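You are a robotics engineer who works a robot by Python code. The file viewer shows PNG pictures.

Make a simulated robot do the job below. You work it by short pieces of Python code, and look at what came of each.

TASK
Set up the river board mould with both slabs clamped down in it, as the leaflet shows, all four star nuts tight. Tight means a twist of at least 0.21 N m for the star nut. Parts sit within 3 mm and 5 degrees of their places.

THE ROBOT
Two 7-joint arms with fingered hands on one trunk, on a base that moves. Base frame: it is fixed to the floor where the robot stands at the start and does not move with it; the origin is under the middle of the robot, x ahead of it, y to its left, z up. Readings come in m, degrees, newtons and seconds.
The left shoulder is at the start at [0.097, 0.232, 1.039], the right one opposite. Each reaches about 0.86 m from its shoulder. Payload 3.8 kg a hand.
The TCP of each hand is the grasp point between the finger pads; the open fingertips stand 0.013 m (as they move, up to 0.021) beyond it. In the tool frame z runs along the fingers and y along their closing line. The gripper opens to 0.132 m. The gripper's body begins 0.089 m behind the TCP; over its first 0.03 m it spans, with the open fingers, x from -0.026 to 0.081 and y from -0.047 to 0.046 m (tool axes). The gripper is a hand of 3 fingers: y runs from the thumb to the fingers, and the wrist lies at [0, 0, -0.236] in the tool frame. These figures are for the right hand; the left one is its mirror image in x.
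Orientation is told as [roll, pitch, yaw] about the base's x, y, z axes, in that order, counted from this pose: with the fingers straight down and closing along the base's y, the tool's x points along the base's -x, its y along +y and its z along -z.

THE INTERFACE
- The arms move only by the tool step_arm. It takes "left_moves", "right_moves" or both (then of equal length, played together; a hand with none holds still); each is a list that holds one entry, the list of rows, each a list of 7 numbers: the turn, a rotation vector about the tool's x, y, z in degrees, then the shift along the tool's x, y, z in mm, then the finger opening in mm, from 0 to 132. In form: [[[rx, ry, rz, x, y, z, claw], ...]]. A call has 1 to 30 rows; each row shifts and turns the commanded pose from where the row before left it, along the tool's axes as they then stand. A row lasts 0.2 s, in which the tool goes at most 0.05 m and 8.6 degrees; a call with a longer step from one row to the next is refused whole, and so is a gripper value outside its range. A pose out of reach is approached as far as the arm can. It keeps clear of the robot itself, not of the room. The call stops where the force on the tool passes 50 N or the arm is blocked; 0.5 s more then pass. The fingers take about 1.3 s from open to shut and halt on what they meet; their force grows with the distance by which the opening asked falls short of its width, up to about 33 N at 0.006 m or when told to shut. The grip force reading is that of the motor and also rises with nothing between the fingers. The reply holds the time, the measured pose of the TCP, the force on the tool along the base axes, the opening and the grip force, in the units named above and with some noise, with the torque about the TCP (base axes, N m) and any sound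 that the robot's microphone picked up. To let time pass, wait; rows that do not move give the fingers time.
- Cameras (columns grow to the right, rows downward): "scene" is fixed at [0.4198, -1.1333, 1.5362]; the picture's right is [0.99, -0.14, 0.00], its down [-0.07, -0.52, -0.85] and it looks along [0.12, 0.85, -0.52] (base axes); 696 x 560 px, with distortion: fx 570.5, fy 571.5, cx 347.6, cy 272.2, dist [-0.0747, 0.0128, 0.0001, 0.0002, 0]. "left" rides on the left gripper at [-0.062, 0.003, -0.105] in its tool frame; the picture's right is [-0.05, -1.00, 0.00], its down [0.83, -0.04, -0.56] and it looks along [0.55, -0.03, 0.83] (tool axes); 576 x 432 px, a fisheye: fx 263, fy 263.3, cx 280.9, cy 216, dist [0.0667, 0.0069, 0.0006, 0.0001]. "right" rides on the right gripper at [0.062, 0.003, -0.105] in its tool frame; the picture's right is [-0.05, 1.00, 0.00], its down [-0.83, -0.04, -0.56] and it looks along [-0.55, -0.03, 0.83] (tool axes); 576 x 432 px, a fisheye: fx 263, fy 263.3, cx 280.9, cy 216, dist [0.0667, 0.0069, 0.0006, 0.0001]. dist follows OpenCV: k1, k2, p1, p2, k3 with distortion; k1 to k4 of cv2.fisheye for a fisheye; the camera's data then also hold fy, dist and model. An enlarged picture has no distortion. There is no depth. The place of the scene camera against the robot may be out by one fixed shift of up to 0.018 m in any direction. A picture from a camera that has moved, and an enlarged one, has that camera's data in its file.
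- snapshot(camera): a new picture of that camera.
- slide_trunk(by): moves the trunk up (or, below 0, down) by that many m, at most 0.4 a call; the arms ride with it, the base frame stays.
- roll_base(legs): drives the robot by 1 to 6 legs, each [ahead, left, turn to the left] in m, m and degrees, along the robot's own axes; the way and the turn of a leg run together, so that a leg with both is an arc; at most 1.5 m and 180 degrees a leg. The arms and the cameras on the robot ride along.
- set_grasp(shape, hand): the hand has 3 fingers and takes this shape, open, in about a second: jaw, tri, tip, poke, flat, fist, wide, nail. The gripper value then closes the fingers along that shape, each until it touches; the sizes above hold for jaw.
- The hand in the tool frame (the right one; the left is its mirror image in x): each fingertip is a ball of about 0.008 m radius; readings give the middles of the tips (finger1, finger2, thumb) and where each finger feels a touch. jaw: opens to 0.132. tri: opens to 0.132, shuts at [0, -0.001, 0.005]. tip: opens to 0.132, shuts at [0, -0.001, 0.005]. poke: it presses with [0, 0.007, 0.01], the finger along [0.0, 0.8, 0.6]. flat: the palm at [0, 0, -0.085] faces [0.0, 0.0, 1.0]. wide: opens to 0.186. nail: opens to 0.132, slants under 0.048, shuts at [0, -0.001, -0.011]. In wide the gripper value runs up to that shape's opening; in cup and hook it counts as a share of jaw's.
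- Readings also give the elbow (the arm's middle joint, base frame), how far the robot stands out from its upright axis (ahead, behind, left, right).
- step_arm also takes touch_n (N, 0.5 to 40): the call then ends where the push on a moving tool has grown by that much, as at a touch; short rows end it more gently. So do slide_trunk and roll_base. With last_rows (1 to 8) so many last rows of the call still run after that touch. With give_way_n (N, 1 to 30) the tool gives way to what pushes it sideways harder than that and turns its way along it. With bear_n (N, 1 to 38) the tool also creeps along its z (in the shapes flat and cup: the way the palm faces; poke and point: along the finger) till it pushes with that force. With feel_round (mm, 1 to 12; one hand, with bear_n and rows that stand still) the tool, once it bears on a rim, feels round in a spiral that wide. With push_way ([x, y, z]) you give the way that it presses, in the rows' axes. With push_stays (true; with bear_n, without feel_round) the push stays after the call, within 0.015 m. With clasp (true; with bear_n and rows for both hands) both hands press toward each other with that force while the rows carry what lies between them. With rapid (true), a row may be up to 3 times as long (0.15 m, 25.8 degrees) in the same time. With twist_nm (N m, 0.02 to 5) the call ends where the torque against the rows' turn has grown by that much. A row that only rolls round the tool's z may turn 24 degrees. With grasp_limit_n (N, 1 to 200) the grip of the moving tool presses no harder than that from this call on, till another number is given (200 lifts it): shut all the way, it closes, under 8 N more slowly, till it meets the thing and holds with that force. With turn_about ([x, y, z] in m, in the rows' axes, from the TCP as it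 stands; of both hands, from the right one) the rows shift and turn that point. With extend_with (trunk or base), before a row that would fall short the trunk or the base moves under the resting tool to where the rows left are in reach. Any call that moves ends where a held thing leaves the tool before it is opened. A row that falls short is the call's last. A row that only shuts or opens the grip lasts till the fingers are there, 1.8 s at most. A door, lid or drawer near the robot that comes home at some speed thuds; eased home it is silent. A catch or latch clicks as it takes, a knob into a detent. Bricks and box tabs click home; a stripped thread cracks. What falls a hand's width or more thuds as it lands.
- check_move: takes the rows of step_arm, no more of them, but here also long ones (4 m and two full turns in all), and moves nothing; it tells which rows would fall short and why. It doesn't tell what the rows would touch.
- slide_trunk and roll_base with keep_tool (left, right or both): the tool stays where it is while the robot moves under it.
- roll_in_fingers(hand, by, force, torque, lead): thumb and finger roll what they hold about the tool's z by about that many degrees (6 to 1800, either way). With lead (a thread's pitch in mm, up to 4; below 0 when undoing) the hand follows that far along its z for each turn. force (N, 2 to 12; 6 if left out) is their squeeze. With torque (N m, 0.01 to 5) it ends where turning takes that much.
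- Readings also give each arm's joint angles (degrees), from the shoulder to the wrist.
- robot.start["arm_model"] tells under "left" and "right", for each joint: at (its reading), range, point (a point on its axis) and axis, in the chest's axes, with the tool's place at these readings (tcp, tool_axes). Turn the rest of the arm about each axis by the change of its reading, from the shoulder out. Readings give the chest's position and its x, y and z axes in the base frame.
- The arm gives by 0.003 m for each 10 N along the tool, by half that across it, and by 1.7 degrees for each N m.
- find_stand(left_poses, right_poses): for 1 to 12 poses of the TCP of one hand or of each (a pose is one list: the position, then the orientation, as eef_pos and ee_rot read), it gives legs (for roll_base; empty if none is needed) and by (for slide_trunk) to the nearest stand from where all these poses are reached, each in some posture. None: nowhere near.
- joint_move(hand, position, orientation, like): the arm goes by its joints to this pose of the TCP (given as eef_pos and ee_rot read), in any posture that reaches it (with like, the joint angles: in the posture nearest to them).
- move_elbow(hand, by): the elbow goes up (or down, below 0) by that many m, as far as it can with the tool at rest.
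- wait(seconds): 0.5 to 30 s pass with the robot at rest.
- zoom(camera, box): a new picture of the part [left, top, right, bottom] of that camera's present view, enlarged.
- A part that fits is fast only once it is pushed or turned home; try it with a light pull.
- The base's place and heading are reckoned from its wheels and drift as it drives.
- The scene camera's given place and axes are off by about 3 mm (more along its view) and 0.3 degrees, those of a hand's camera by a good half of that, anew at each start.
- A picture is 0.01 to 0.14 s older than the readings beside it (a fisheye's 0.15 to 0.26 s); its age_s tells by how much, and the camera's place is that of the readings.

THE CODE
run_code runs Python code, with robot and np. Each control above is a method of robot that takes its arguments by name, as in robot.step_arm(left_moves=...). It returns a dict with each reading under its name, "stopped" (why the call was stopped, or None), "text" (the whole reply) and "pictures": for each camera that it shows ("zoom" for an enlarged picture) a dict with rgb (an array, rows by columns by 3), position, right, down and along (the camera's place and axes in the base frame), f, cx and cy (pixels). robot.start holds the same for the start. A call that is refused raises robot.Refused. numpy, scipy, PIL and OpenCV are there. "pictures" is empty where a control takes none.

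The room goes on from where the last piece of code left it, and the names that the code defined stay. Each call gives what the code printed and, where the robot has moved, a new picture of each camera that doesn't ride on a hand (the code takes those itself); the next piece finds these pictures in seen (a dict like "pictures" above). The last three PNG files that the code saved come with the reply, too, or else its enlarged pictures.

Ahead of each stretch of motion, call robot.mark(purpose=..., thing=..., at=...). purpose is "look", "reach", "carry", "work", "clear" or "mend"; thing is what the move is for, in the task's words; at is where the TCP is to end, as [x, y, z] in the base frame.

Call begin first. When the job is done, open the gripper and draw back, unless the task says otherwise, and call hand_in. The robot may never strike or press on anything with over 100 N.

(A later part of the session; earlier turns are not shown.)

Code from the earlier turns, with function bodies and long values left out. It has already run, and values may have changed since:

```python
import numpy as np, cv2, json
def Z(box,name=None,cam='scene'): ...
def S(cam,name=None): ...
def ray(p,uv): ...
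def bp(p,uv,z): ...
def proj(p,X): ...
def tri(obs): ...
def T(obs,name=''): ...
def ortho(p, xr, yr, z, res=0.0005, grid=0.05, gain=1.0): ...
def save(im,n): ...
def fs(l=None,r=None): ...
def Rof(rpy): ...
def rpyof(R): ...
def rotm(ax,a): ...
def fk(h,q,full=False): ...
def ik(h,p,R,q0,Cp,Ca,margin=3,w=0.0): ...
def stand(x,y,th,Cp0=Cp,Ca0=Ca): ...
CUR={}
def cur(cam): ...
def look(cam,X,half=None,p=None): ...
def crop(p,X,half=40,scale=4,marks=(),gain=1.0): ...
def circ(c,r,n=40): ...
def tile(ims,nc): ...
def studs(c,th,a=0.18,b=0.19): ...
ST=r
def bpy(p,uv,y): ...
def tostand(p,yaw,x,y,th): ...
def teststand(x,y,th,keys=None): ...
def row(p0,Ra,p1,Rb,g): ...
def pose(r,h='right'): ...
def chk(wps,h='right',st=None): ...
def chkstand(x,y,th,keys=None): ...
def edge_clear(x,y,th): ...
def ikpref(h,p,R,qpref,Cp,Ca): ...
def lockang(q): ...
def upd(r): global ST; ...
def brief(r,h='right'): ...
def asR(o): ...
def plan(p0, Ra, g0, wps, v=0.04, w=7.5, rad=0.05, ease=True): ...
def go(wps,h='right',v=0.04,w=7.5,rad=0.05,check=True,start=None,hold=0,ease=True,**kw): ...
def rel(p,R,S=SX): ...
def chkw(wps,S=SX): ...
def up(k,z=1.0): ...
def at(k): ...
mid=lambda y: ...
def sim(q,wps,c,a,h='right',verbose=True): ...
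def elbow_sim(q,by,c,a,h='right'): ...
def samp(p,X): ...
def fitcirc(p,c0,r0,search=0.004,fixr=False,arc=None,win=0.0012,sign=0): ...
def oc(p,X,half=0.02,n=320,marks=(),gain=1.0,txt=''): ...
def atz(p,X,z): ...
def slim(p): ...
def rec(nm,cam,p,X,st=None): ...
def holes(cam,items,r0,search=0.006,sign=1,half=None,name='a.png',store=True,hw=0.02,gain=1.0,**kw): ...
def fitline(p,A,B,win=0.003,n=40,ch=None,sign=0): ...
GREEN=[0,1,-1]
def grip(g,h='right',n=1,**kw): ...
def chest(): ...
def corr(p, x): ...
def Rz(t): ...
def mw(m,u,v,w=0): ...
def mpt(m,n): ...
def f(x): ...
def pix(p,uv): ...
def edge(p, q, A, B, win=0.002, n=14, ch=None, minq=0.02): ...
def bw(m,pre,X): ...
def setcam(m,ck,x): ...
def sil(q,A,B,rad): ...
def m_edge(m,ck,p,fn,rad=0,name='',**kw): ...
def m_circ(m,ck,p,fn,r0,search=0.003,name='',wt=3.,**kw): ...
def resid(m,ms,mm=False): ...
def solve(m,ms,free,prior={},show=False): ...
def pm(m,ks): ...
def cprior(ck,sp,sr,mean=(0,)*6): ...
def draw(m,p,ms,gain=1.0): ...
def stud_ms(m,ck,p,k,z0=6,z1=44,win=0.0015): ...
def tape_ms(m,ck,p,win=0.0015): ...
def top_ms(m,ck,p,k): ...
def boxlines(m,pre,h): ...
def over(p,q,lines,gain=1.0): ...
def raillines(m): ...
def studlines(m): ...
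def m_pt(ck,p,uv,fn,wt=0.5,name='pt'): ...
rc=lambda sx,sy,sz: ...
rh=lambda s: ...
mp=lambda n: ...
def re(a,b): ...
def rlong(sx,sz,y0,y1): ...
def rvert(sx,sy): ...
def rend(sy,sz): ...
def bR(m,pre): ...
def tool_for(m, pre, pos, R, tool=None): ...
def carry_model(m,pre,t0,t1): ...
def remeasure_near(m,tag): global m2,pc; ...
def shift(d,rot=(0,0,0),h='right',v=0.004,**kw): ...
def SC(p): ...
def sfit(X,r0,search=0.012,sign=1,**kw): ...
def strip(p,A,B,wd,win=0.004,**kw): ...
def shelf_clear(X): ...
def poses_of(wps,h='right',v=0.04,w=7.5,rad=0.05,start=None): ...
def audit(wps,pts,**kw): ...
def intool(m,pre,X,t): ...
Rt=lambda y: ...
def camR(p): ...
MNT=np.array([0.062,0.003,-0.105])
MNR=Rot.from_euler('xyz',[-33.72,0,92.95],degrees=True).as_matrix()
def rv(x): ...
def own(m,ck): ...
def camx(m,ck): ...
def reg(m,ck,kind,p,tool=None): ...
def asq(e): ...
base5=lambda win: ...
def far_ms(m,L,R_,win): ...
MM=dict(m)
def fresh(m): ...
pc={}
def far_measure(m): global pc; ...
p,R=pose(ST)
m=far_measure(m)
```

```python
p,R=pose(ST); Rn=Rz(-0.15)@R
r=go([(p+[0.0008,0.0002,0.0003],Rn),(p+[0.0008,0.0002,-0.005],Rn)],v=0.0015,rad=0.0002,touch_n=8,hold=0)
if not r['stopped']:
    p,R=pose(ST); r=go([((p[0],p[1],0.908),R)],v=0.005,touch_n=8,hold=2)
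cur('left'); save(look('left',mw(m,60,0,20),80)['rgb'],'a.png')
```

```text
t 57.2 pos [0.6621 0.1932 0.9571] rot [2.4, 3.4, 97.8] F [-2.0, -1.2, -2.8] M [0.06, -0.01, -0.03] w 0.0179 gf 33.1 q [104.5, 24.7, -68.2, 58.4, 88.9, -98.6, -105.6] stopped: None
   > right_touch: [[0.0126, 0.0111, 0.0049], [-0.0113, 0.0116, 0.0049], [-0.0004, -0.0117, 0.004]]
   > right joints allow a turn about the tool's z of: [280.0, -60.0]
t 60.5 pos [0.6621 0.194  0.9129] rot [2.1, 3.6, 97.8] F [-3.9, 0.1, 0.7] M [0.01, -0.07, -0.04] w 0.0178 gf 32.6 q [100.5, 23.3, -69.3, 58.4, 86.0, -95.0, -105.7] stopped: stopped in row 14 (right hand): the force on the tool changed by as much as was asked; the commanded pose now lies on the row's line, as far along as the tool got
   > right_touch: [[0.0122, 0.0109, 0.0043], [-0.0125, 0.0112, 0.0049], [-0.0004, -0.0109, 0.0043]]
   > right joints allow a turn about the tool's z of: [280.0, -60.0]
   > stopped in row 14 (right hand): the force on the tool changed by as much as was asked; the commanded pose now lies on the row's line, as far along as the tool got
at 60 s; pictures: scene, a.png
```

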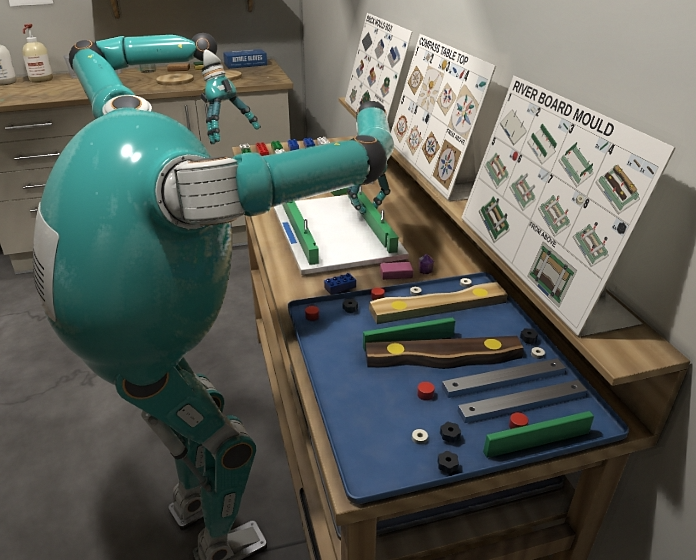

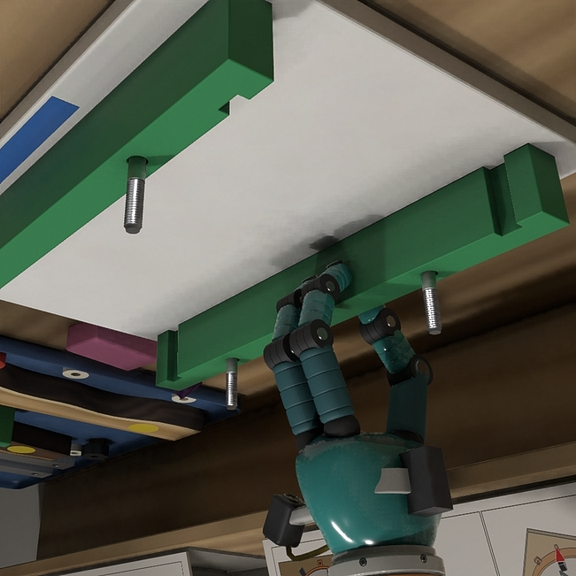

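```python
robot.mark(purpose='clear',thing='second long rail',at=[0.662,0.194,0.99])
q=corr(pc['R_h'],camx(m,'R13')); zt=bw(m,'r',[0,150,0])
def ocr(p,m,pre,loc,half=0.02,n=500,gain=1.3):
    t=np.linspace(half,-half,n)*1000
    Gd=np.stack(np.broadcast_arrays(loc[0]+t[:,None],loc[1]+t[None,:],loc[2]),-1).reshape(-1,3)
    X=bw(m,pre,Gd) if pre else (np.array([m['x'],m['y'],m['z']])+Gd@Rz(m['yaw']).T)/1000
    uv=proj(p,X).astype(np.float32).reshape(n,n,2)
    im=cv2.remap(p['rgb'],uv[...,0],uv[...,1],cv2.INTER_CUBIC); im=np.clip(im.astype(float)*gain,0,255).astype(np.uint8)
    st=5 if half<0.04 else 10
    for k in range(int(np.ceil((loc[0]-half*1000)/st)*st),int(loc[0]+half*1000)+1,st):
        v=int(round((loc[0]+half*1000-k)/(2000*half)*(n-1))); cv2.line(im,(0,v),(8,v),(255,255,0),1); cv2.putText(im,str(k),(10,v+4),0,0.35,(255,255,0),1)
    for k in range(int(np.ceil((loc[1]-half*1000)/st)*st),int(loc[1]+half*1000)+1,st):
        u=int(round((loc[1]+half*1000-k)/(2000*half)*(n-1))); cv2.line(im,(u,0),(u,8),(0,255,255),1); cv2.putText(im,str(k),(u-10,20),0,0.35,(0,255,255),1)
    return im
im1=ocr(q,m,'r',(0,152,0),0.025)
r=grip(36)
m=MM=dict(MM); L,R_,prr=fresh(m)
w1=SC(look('scene',(0.652,-0.31,0.89),62)); w2=SC(look('scene',(0.79,-0.585,0.89),70))
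save(im1,'a.png'); save(tile([w1['rgb'],w2['rgb']],2),'b.png')
save(tile([oc(w1,(0.652,-0.31,0.904),0.1,600),oc(w2,(0.79,-0.585,0.904),0.1,600)],2),'c.png')
```

```text
t 62.1 pos [0.6619 0.1945 0.9107] rot [2.2, 3.5, 97.8] F [-0.4, 1.0, 0.2] M [-0.03, 0.01, 0.01] w 0.0368 gf 0.0 q [100.4, 23.3, -69.3, 58.2, 85.9, -95.1, -105.8] stopped: None
   > right joints allow a turn about the tool's z of: [280.0, -60.0]
   tips [[0.0121, 0.0257, 0.0048], [-0.0121, 0.0264, 0.0041], [-0.0009, -0.0268, 0.0045]]
at 62 s; pictures: scene, a.png, b.png, c.png
```

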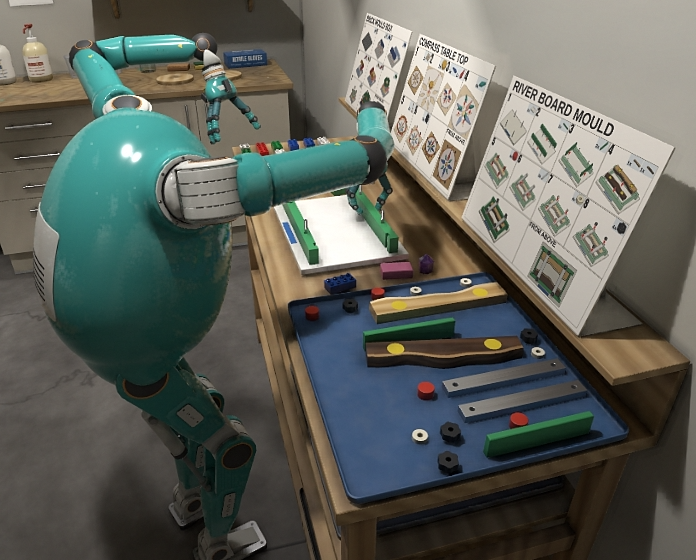

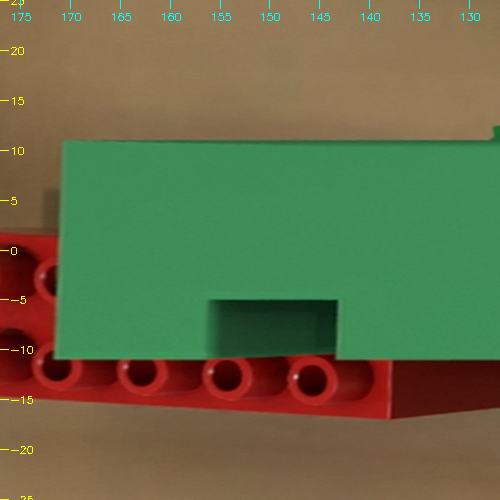

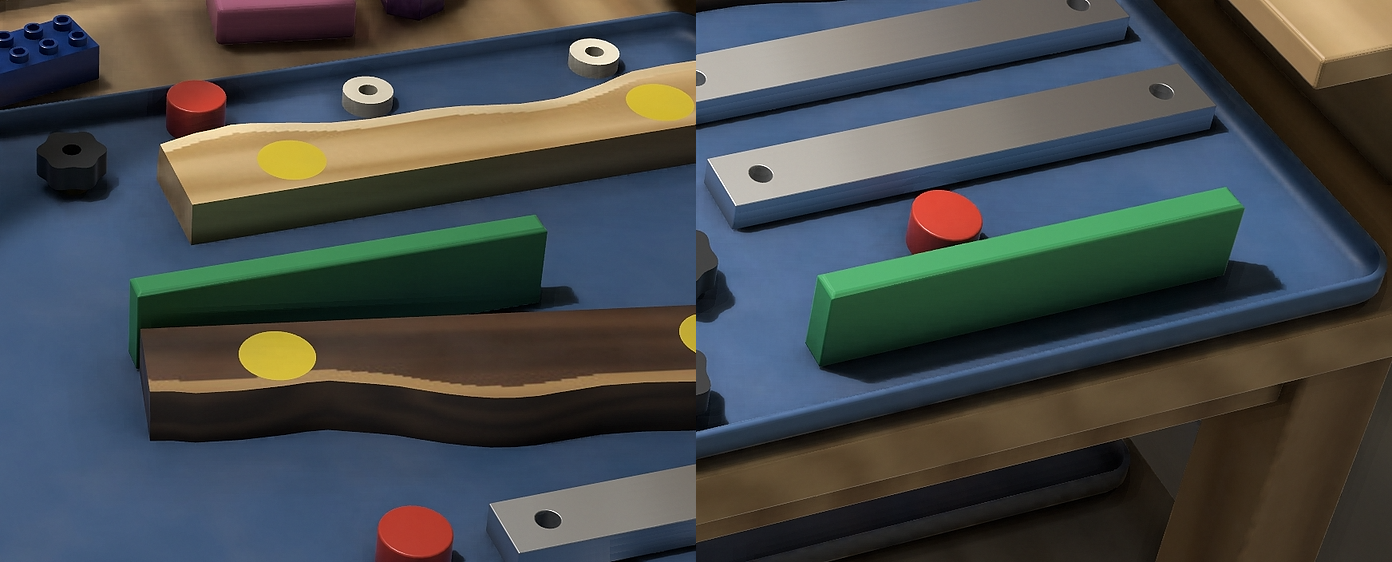

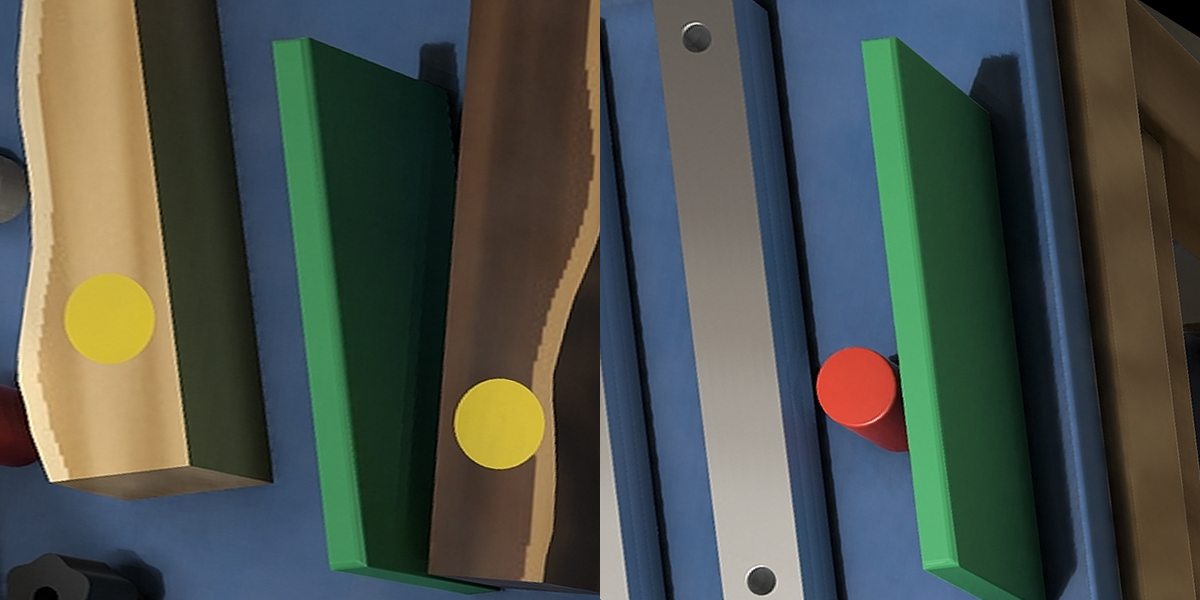

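```python
p,R=pose(ST)
robot.mark(purpose='reach',thing='end wall',at=[0.650,-0.3165,0.897])
r=go([((p[0],p[1],0.995),R,36),((0.64,0.0,0.995),60,30),((0.652,-0.3165,0.975),6.1,24),((0.652,-0.3165,0.935),6.1,22)],v=0.04,rad=[0.025,0.1,0.025],hold=2)
def RC(p,m=None):
    # right-camera picture re-posed from the tool reading and the calibrated mount
    m=m or MM; u=own(m,'M'); tp,tR=pose(ST); Rc=tR@rv(u[3:])@MNR; q=dict(p)
    q['position']=tp+tR@(MNT+u[:3]/1000); q['right'],q['down'],q['along']=Rc.T; return q
def rlook(X,half=40): return RC(look('right',X,half,RC(CUR['right'])))
cur('right'); pw=RC(Z([170,0,400,300],None,'right'))
save(CUR['right']['rgb'],'a.png')
save(ortho(pw,(0.55,0.77),(-0.38,-0.25),0.904,0.00025,grid=0.02,gain=1.2),'b.png')
a_,b_,yW=strip(pw,(0.59,-0.323,0.904),(0.73,-0.308,0.904),0.012,0.003,ch=GREEN)
```

```text
t 66.2 pos [ 0.6533 -0.3175  0.9334] rot [0.0, -0.1, 6.1] F [-0.1, 1.1, -0.2] M [0.0, 0.01, 0.0] w 0.0229 gf 0.0 q [66.2, 118.9, -65.6, 123.2, 104.4, -67.3, -46.7] stopped: None
   > right joints allow a turn about the tool's z of: [220.0, -120.0]
strip [ 0.5898 -0.3207  0.904 ] [ 0.7297 -0.3056  0.904 ] yaw 6.14 w 12.05 12.49 e 0.12 0.07
at 66 s; pictures: scene, a.png, b.png
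```

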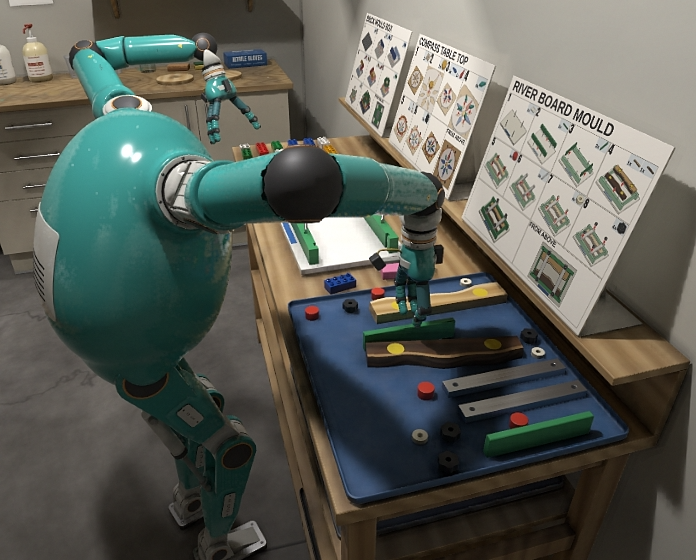

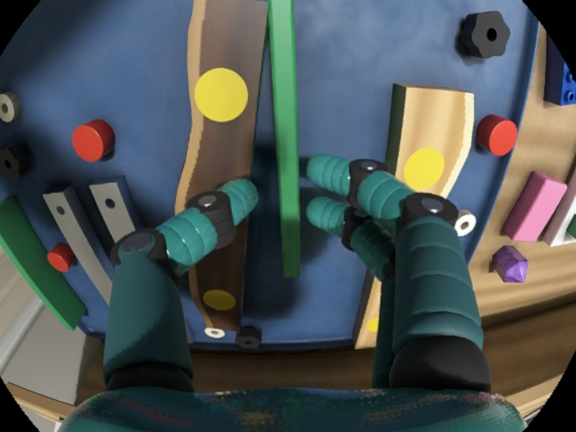

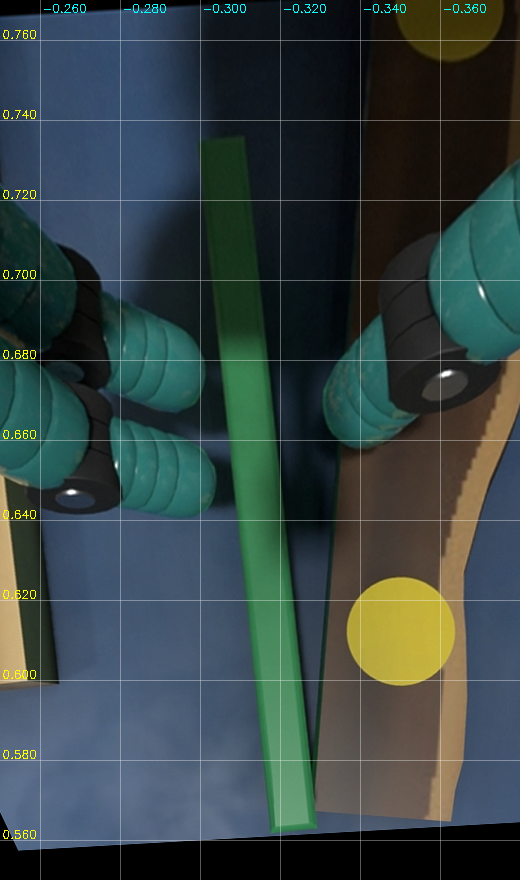

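```python
gp=np.array([0.650,-0.3142])
r=go([((*gp,0.915),yW,19),((*gp,0.8975),yW,18)],v=0.008,rad=0.004,touch_n=4,hold=1)
r=grip(0,n=1)
tg=pose(ST); cur('right'); pw=RC(Z([220,0,350,370],None,'right'))
a_,b_,yW2=strip(pw,(0.59,-0.3207,0.902),(0.73,-0.3056,0.902),0.012,0.003,ch=GREEN)
robot.mark(purpose='carry',thing='end wall',at=[0.55,0.305,0.914])
p,R=pose(ST)
r=go([(p+[0,0.001,0.055],R)],v=0.02,hold=2)
save(cur('right')['rgb'],'a.png'); cur('scene'); save(look('scene',p+[0,0,0.04],60)['rgb'],'b.png')
```

```text
t 68.1 pos [ 0.6484 -0.3139  0.8988] rot [0.0, -0.1, 6.1] F [0.1, 0.0, -0.6] M [0.03, -0.04, 0.0] w 0.0196 gf 0.1 q [63.1, 116.3, -67.7, 124.2, 99.9, -62.6, -43.8] stopped: None
   > right joints allow a turn about the tool's z of: [210.0, -120.0]
t 69.4 pos [ 0.6483 -0.3143  0.8985] rot [0.0, -0.1, 6.1] F [-0.4, -0.6, -0.8] M [-0.01, 0.02, -0.04] w 0.008 gf 33.4 q [63.0, 116.3, -67.7, 124.2, 99.8, -62.5, -43.8] stopped: None
   > right_touch: [[0.0116, 0.0069, 0.0046], [-0.0105, 0.0061, 0.0055], [-0.0001, -0.0056, 0.003]]
   > right joints allow a turn about the tool's z of: [210.0, -120.0]
   tips [[0.0121, 0.0116, 0.0055], [-0.0118, 0.0116, 0.0055], [0.0005, -0.011, 0.0036]]
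strip [ 0.5898 -0.3186  0.902 ] [ 0.73   -0.3059  0.902 ] yaw 5.20 w 12.05 12.73 e 0.04 0.13
t 71.0 pos [ 0.649  -0.3121  0.9547] rot [0.0, -0.1, 6.1] F [-0.7, -0.5, -1.1] M [0.01, 0.0, 0.01] w 0.008 gf 32.6 q [66.9, 120.0, -62.3, 123.9, 106.7, -70.3, -46.3] stopped: None
   > right_touch: [[0.0121, 0.0077, 0.0041], [-0.0112, 0.0061, 0.0057], [0.0004, -0.0066, 0.003]]
   > right joints allow a turn about the tool's z of: [220.0, -120.0]
at 71 s; pictures: scene, a.png, b.png
```

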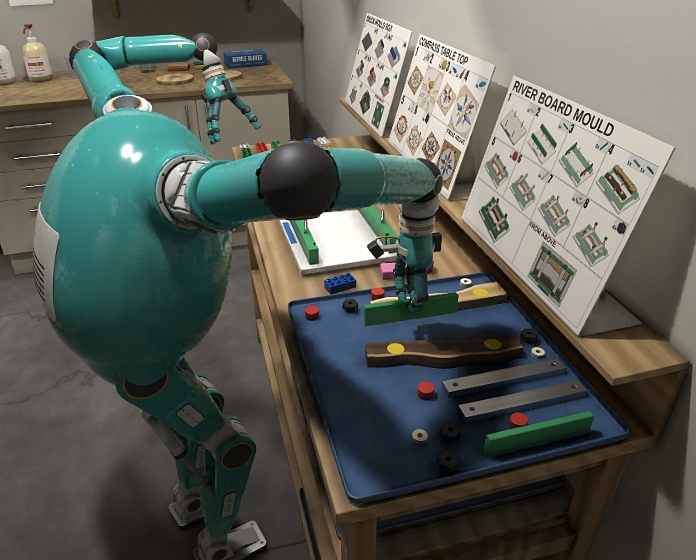

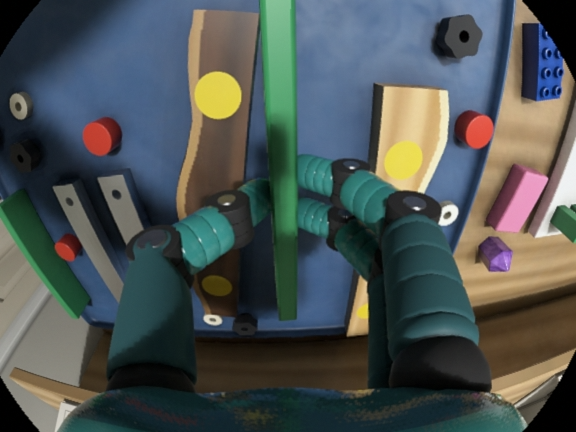

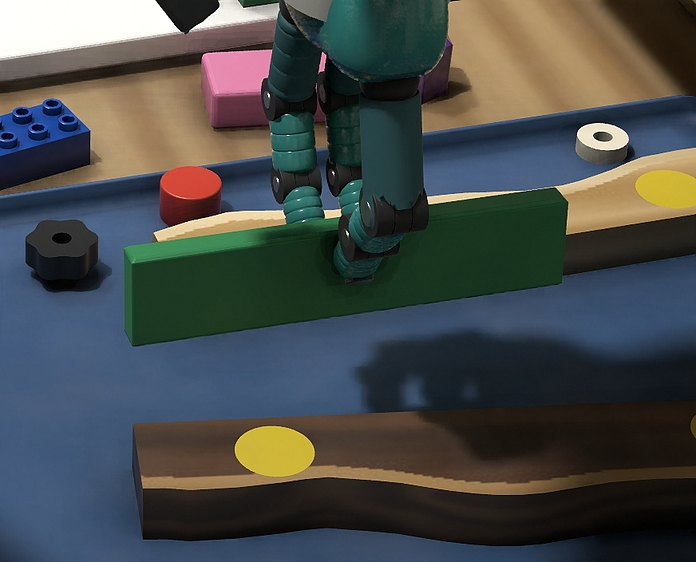

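```python
m=dict(MM); L,R_,prr=fresh(m); t0=pose(ST)
ctr=t0[0]+t0[1]@[-0.0015,0.001,-0.004]
m.update(wx=ctr[0]*1000,wy=ctr[1]*1000,wz=ctr[2]*1000,wyaw=5.3,wrx=-6.,wry=0.,wL=177.6,wW=12.,wH=40.)
WP=['wx','wy','wz','wyaw','wrx','wry']
def walllines(m): return boxlines(m,'w',(-m['wL']/2,m['wL']/2,-m['wW']/2,m['wW']/2,-m['wH'],0))
pc={'R_e':look('right',bw(m,'w',[65,0,-10]),55,RC(CUR['right'])),'R_top':Z([220,0,340,120],None,'right'),'S':look('scene',bw(m,'w',[0,0,-20]),55,SC(CUR['scene'])),'L':look('left',bw(m,'w',[0,0,-20]),42)}
CK={'L':L,'S':'S','R':R_}
ims=[over(p,corr(p,camx(m,CK[k[0]])),walllines(m),1.6) for k,p in pc.items()]; save(tile(ims,2),'a.png')
save(tile([np.clip(p['rgb']*1.8,0,255).astype(np.uint8) for p in pc.values()],2),'b.png')
```

```text
at 71 s; pictures: a.png, b.png
```

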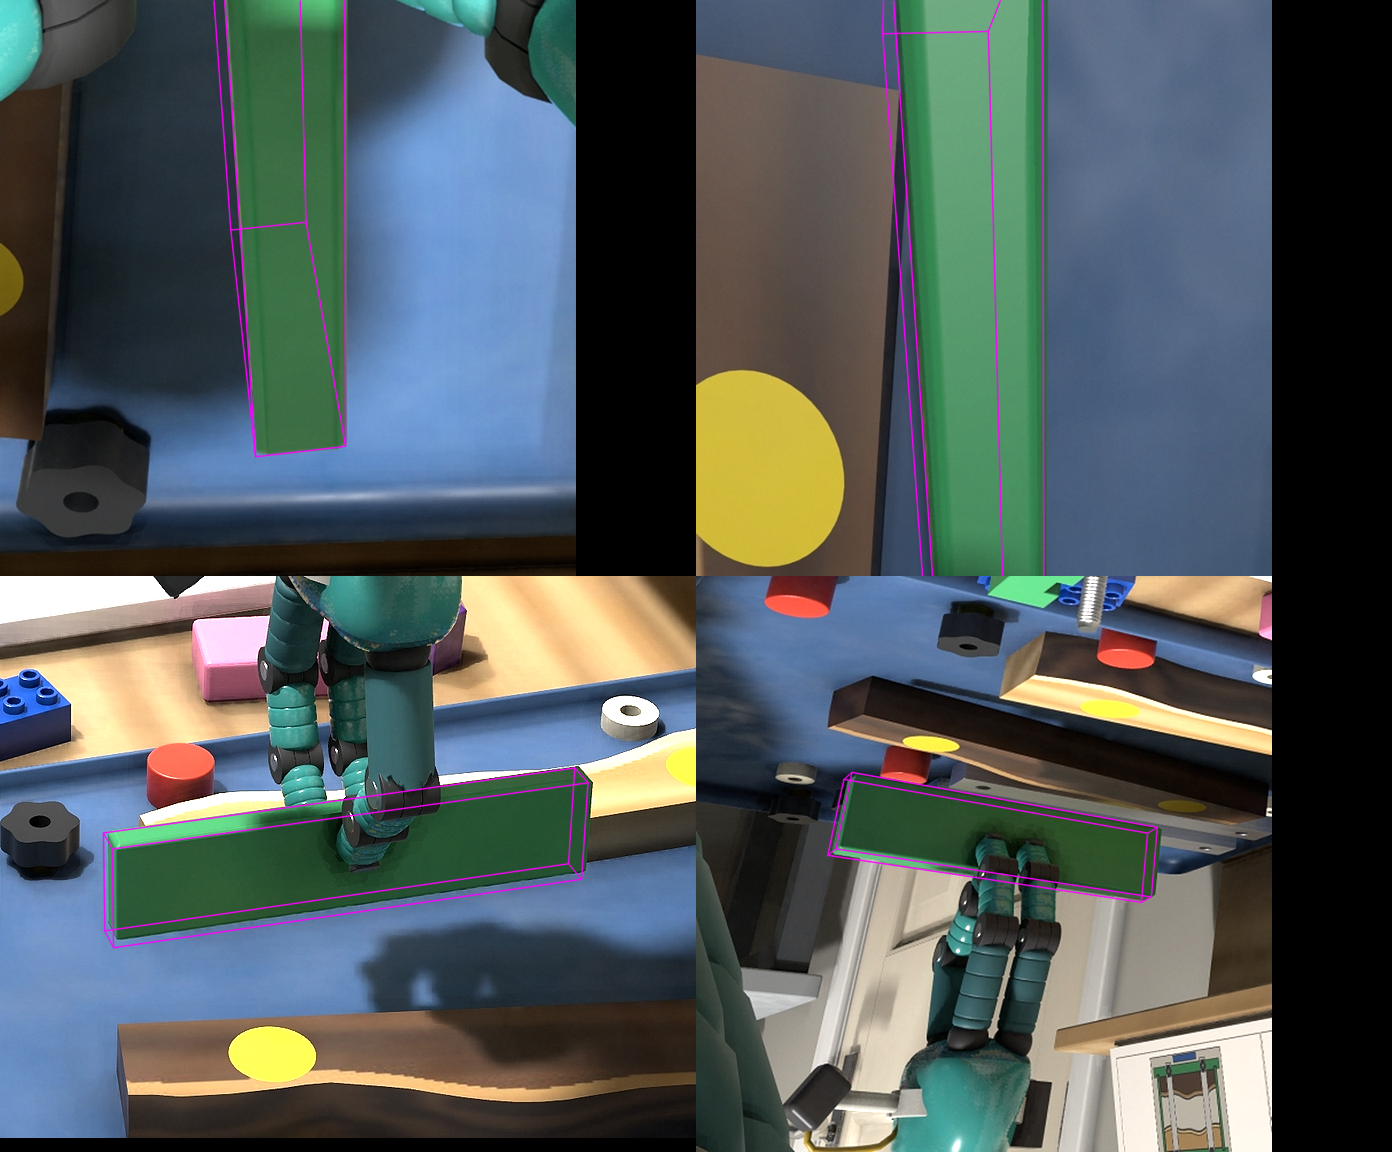

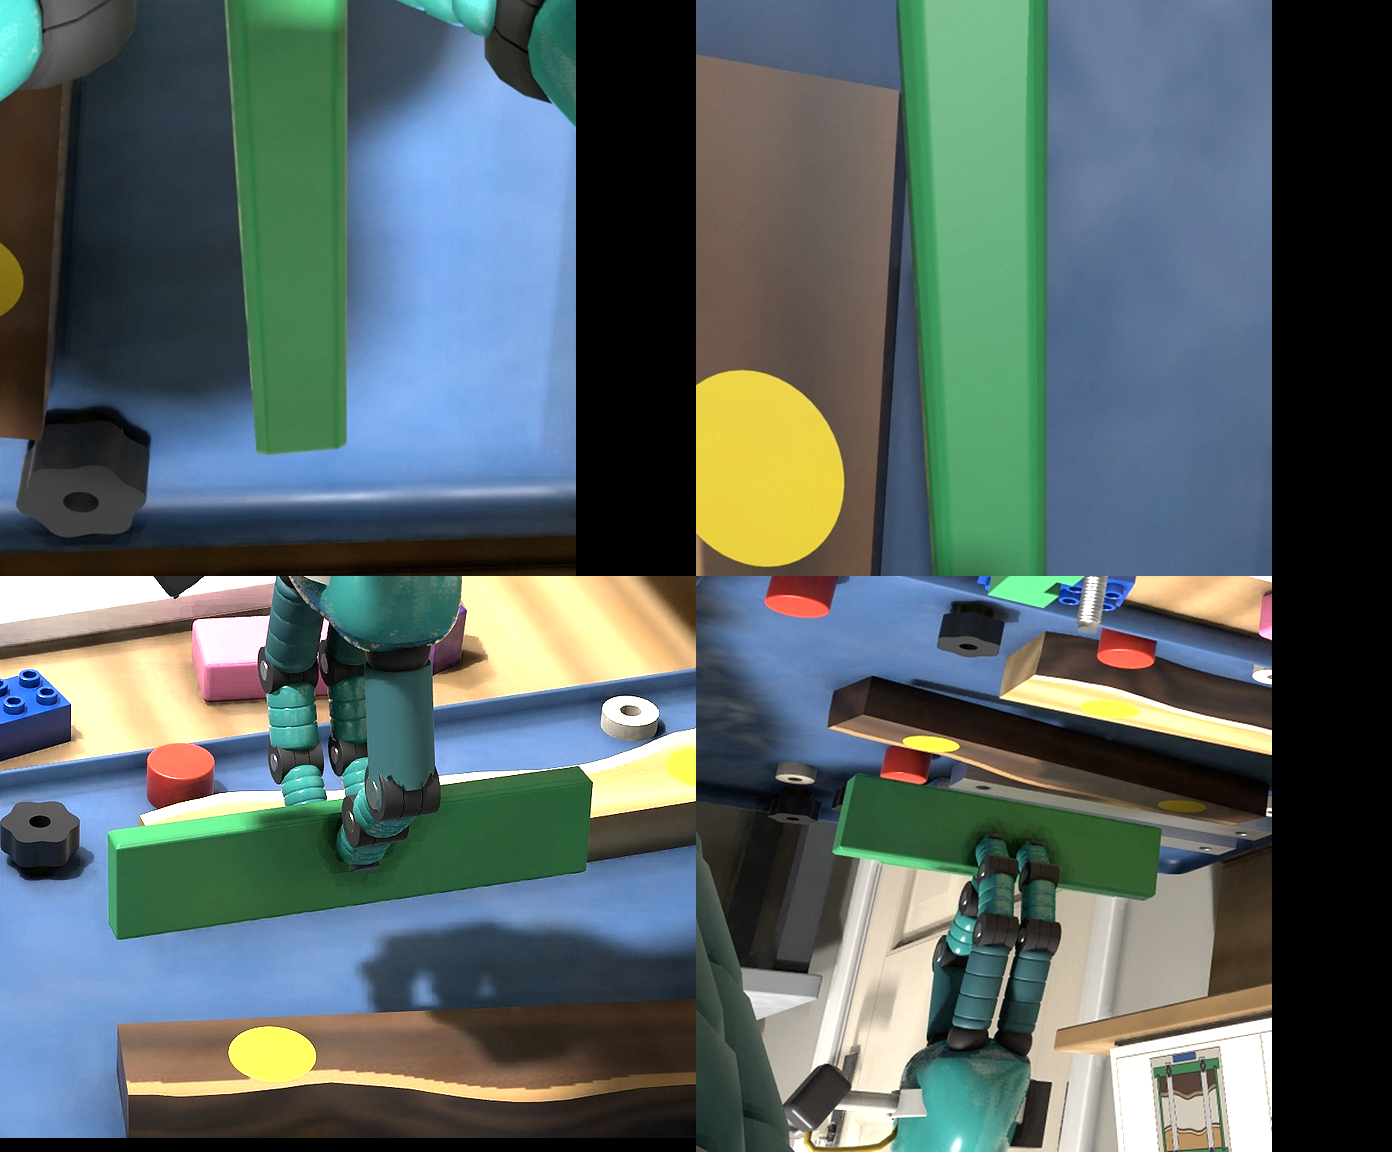

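```python
def box_ms(m,ck,p,pre,r=1.5,win=0.0015,ch=[-.5,1,-.5],skip=(),nseg=1,**kw):
    q=corr(p,camx(m,ck)); Rb=bR(m,pre); dims=lambda m:np.array([m[pre+'L'],m[pre+'W'],m[pre+'H']])
    cen=bw(m,pre,[0,0,-m[pre+'H']/2]); Cl=Rb.T@(q['position']-cen)*1000; hs=dims(m)/2-r; out=[]
    for ax in range(3):
        i,j=[k for k in range(3) if k!=ax]
        for si in(-1,1):
            for sj in(-1,1):
                fi,fj=si*Cl[i]>hs[i]+r,sj*Cl[j]>hs[j]+r
                if fi==fj: continue
                nm='xyz'[ax]+'-+'[si>0]+'-+'[sj>0]
                if nm in skip: continue
                def fn(m,ax=ax,i=i,j=j,si=si,sj=sj):
                    h=dims(m)/2-r; X=np.zeros((2,3)); X[:,i]=si*h[i]; X[:,j]=sj*h[j]; X[:,ax]=[-h[ax]+1,h[ax]-1]; X[:,2]-=m[pre+'H']/2
                    Y=bw(m,pre,X); return Y[0],Y[1]
                A,B=fn(m); nn=np.cross(B-A,A-q['position']); sg=np.sign(nn@(A-cen))
                out+=m_edge(m,ck,p,fn,sg*max(r,1e-3)/1000,nm,win=win,ch=ch,n=20 if ax==0 else 8,**kw)
    return out
pw_={**prr,**cprior('S',1.5,.02,own(m,'S'))}
for win in (0.004,0.0015):
    ms=sum([box_ms(m,CK[k[0]],p,'w',win=win) for k,p in pc.items()],[])
    m=solve(m,ms,WP+(['wL','wW','wH'] if win<0.002 else []),pw_,True); pm(m,WP+['wL','wW','wH']); pm(m,pw_)
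save(tile([draw(m,p,ms,1.6) for p in pc.values()],2),'a.png')
mW=dict(m); setcam(mW,'S',own(MM,'S')); tW=t0
print('in tool',intool(m,'w',[0,0,0],t0))
```

```text
R15:x-- 0.21| R15:x++ -0.04| R15:y++ -0.00| R15:z+- -0.19| R15:x-- -0.12| R15:x++ 0.07| R15:z-- -0.02| S:x-- -0.50| S:x++ 0.31| S:y-- 0.12| S:y++ -0.12| S:z-+ -0.29| S:z+- 0.75| L15:x-+ 0.15| L15:x+- -0.03| L15:z-- 0.48| L15:z++ -0.69|
wx=650.86(0.81)  wy=-310.37(0.40)  wz=959.21(0.62)  wyaw=5.18(0.09)  wrx=-4.12(0.21)  wry=0.11(0.12)  wL=177.60(0.00)  wW=12.00(0.00)  wH=40.00(0.00)
L15.x=0.09(0.48)  L15.y=-0.29(0.49)  L15.z=-0.03(0.47)  L15.a=-0.01(0.05)  L15.b=-0.01(0.07)  L15.c=-0.06(0.05)  R15.x=0.02(0.39)  R15.y=0.17(0.39)  R15.z=0.06(0.38)  R15.a=0.03(0.10)  R15.b=0.01(0.10)  R15.c=0.01(0.09)  S.x=-8.06(0.84)  S.y=-9.51(0.89)  S.z=4.33(0.80)  S.a=-0.02(0.02)  S.b=-0.04(0.02)  S.c=-0.48(0.02)
R15:x-- 0.12| R15:x++ -0.05| R15:y++ -0.00| R15:z+- 0.02| R15:x-- -0.15| R15:x++ 0.11| R15:z-- -0.03| S:x-- -0.15| S:x++ 0.01| S:y-- 0.15| S:y++ -0.28| S:z-+ -0.09| S:z+- 0.21| L15:x-+ 0.67| L15:x+- -0.35| L15:z-- 0.08| L15:z++ -0.15|
wx=651.85(0.95)  wy=-310.25(0.40)  wz=958.07(0.74)  wyaw=5.17(0.09)  wrx=-4.21(0.32)  wry=0.06(0.12)  wL=178.69(0.27)  wW=12.17(0.20)  wH=39.19(0.22)
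L15.x=0.10(0.48)  L15.y=-0.16(0.49)  L15.z=-0.09(0.47)  L15.a=0.02(0.06)  L15.b=-0.00(0.07)  L15.c=-0.01(0.06)  R15.x=-0.00(0.39)  R15.y=0.21(0.38)  R15.z=0.06(0.38)  R15.a=0.01(0.10)  R15.b=0.02(0.10)  R15.c=0.03(0.09)  S.x=-7.78(0.90)  S.y=-11.27(1.17)  S.z=4.95(0.86)  S.a=-0.02(0.02)  S.b=-0.04(0.02)  S.c=-0.48(0.02)
in tool [-0.003   0.0015 -0.0034]
at 71 s; pictures: a.png
```

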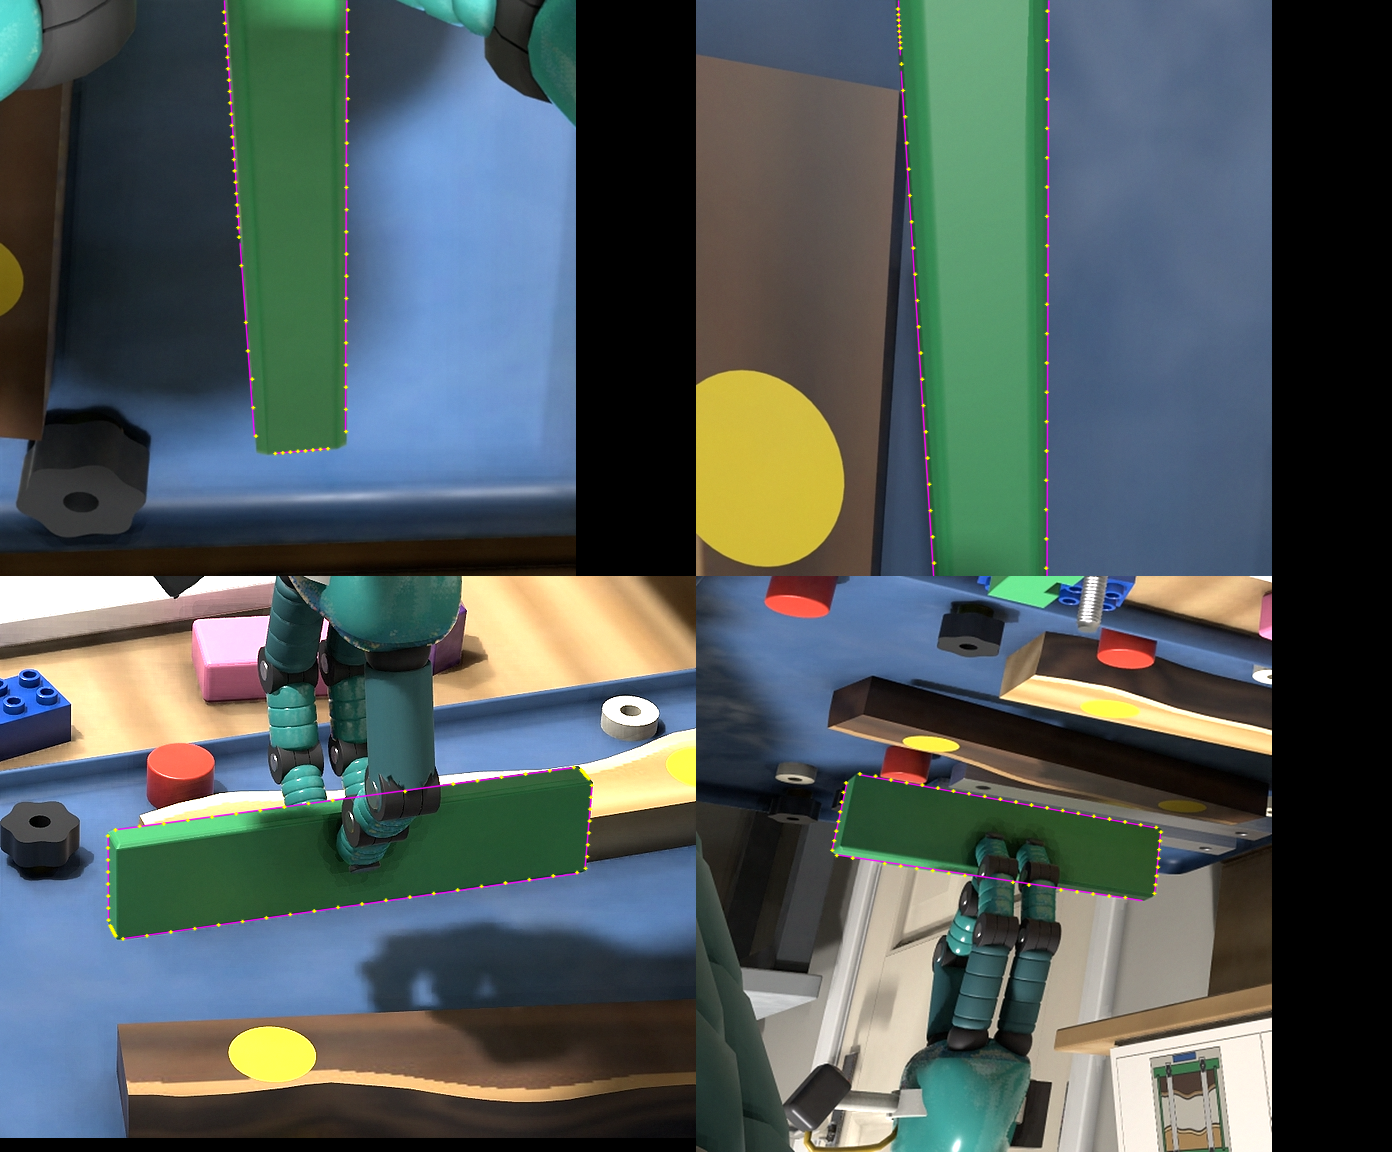

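```python
mW.update(wL=178.6,wW=12.,wH=39.6)
tp,tR=tool_for(mW,'w',mw(mW,0,149.8,85),Rz(mW['yaw']),tW); print(tp,rpyof(tR))
r=go([((0.635,-0.22,1.005),tR),((0.57,0.12,1.008),tR),(tp+[0,0,0.035],tR),(tp,tR)],v=0.04,rad=[0.06,0.1,0.025],hold=2)
m=carry_model(mW,'w',tW,pose(ST)); L,R_,prr=fresh(m); CK={'L':L,'S':'S','R':R_}
for pre,s in (('q',-1),('r',1)):
    o=mw(m,s*95,0,40)*1000; m.update({pre+'x':o[0],pre+'y':o[1],pre+'z':o[2],pre+'yaw':m['yaw'],pre+'rx':0.,pre+'ry':0.})
def notchlines(m):
    o=[]
    for pre,s in (('q',1),('r',-1)):
        o+=boxlines(m,pre,(-11,11,-171.8,171.8,-40,0))
        for e in(-1,1): o.append(bw(m,pre,[(s*11,e*143.2,0),(s*5,e*143.2,0),(s*5,e*156.4,0),(s*11,e*156.4,0)]))
    return o
rc_=RC(CUR['right'])
pc={'L_n':look('left',mw(m,-80,140,45),50),'L_f':look('left',mw(m,80,140,50),45),'R_e':look('right',bw(m,'w',[80,0,-25]),62,rc_),'S':look('scene',bw(m,'w',[0,0,-30]),50,SC(CUR['scene'])),'R_top':Z([200,0,400,150],None,'right')}
ims=[over(p,corr(p,camx(m,CK[k[0]])),walllines(m)+notchlines(m),1.3) for k,p in pc.items()]; save(tile(ims[:4],2),'a.png'); save(tile([ims[4],CUR['right']['rgb']],2),'b.png')
```

```text
[0.5469 0.3033 0.9615] [ 4.2097 -0.2233  8.8778]
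t 75.3 pos [0.5478 0.3028 0.9598] rot [4.2, -0.2, 8.7] F [0.3, -0.6, -1.6] M [-0.01, -0.03, -0.03] w 0.0079 gf 33.0 q [109.6, 10.4, -68.9, 56.4, 88.6, -90.0, -3.6] stopped: None
   > right_touch: [[0.012, 0.0075, 0.004], [-0.0108, 0.006, 0.0044], [-0.0002, -0.0058, 0.0043]]
   > right joints allow a turn about the tool's z of: [170.0, -160.0]
at 75 s; pictures: scene, a.png, b.png
```

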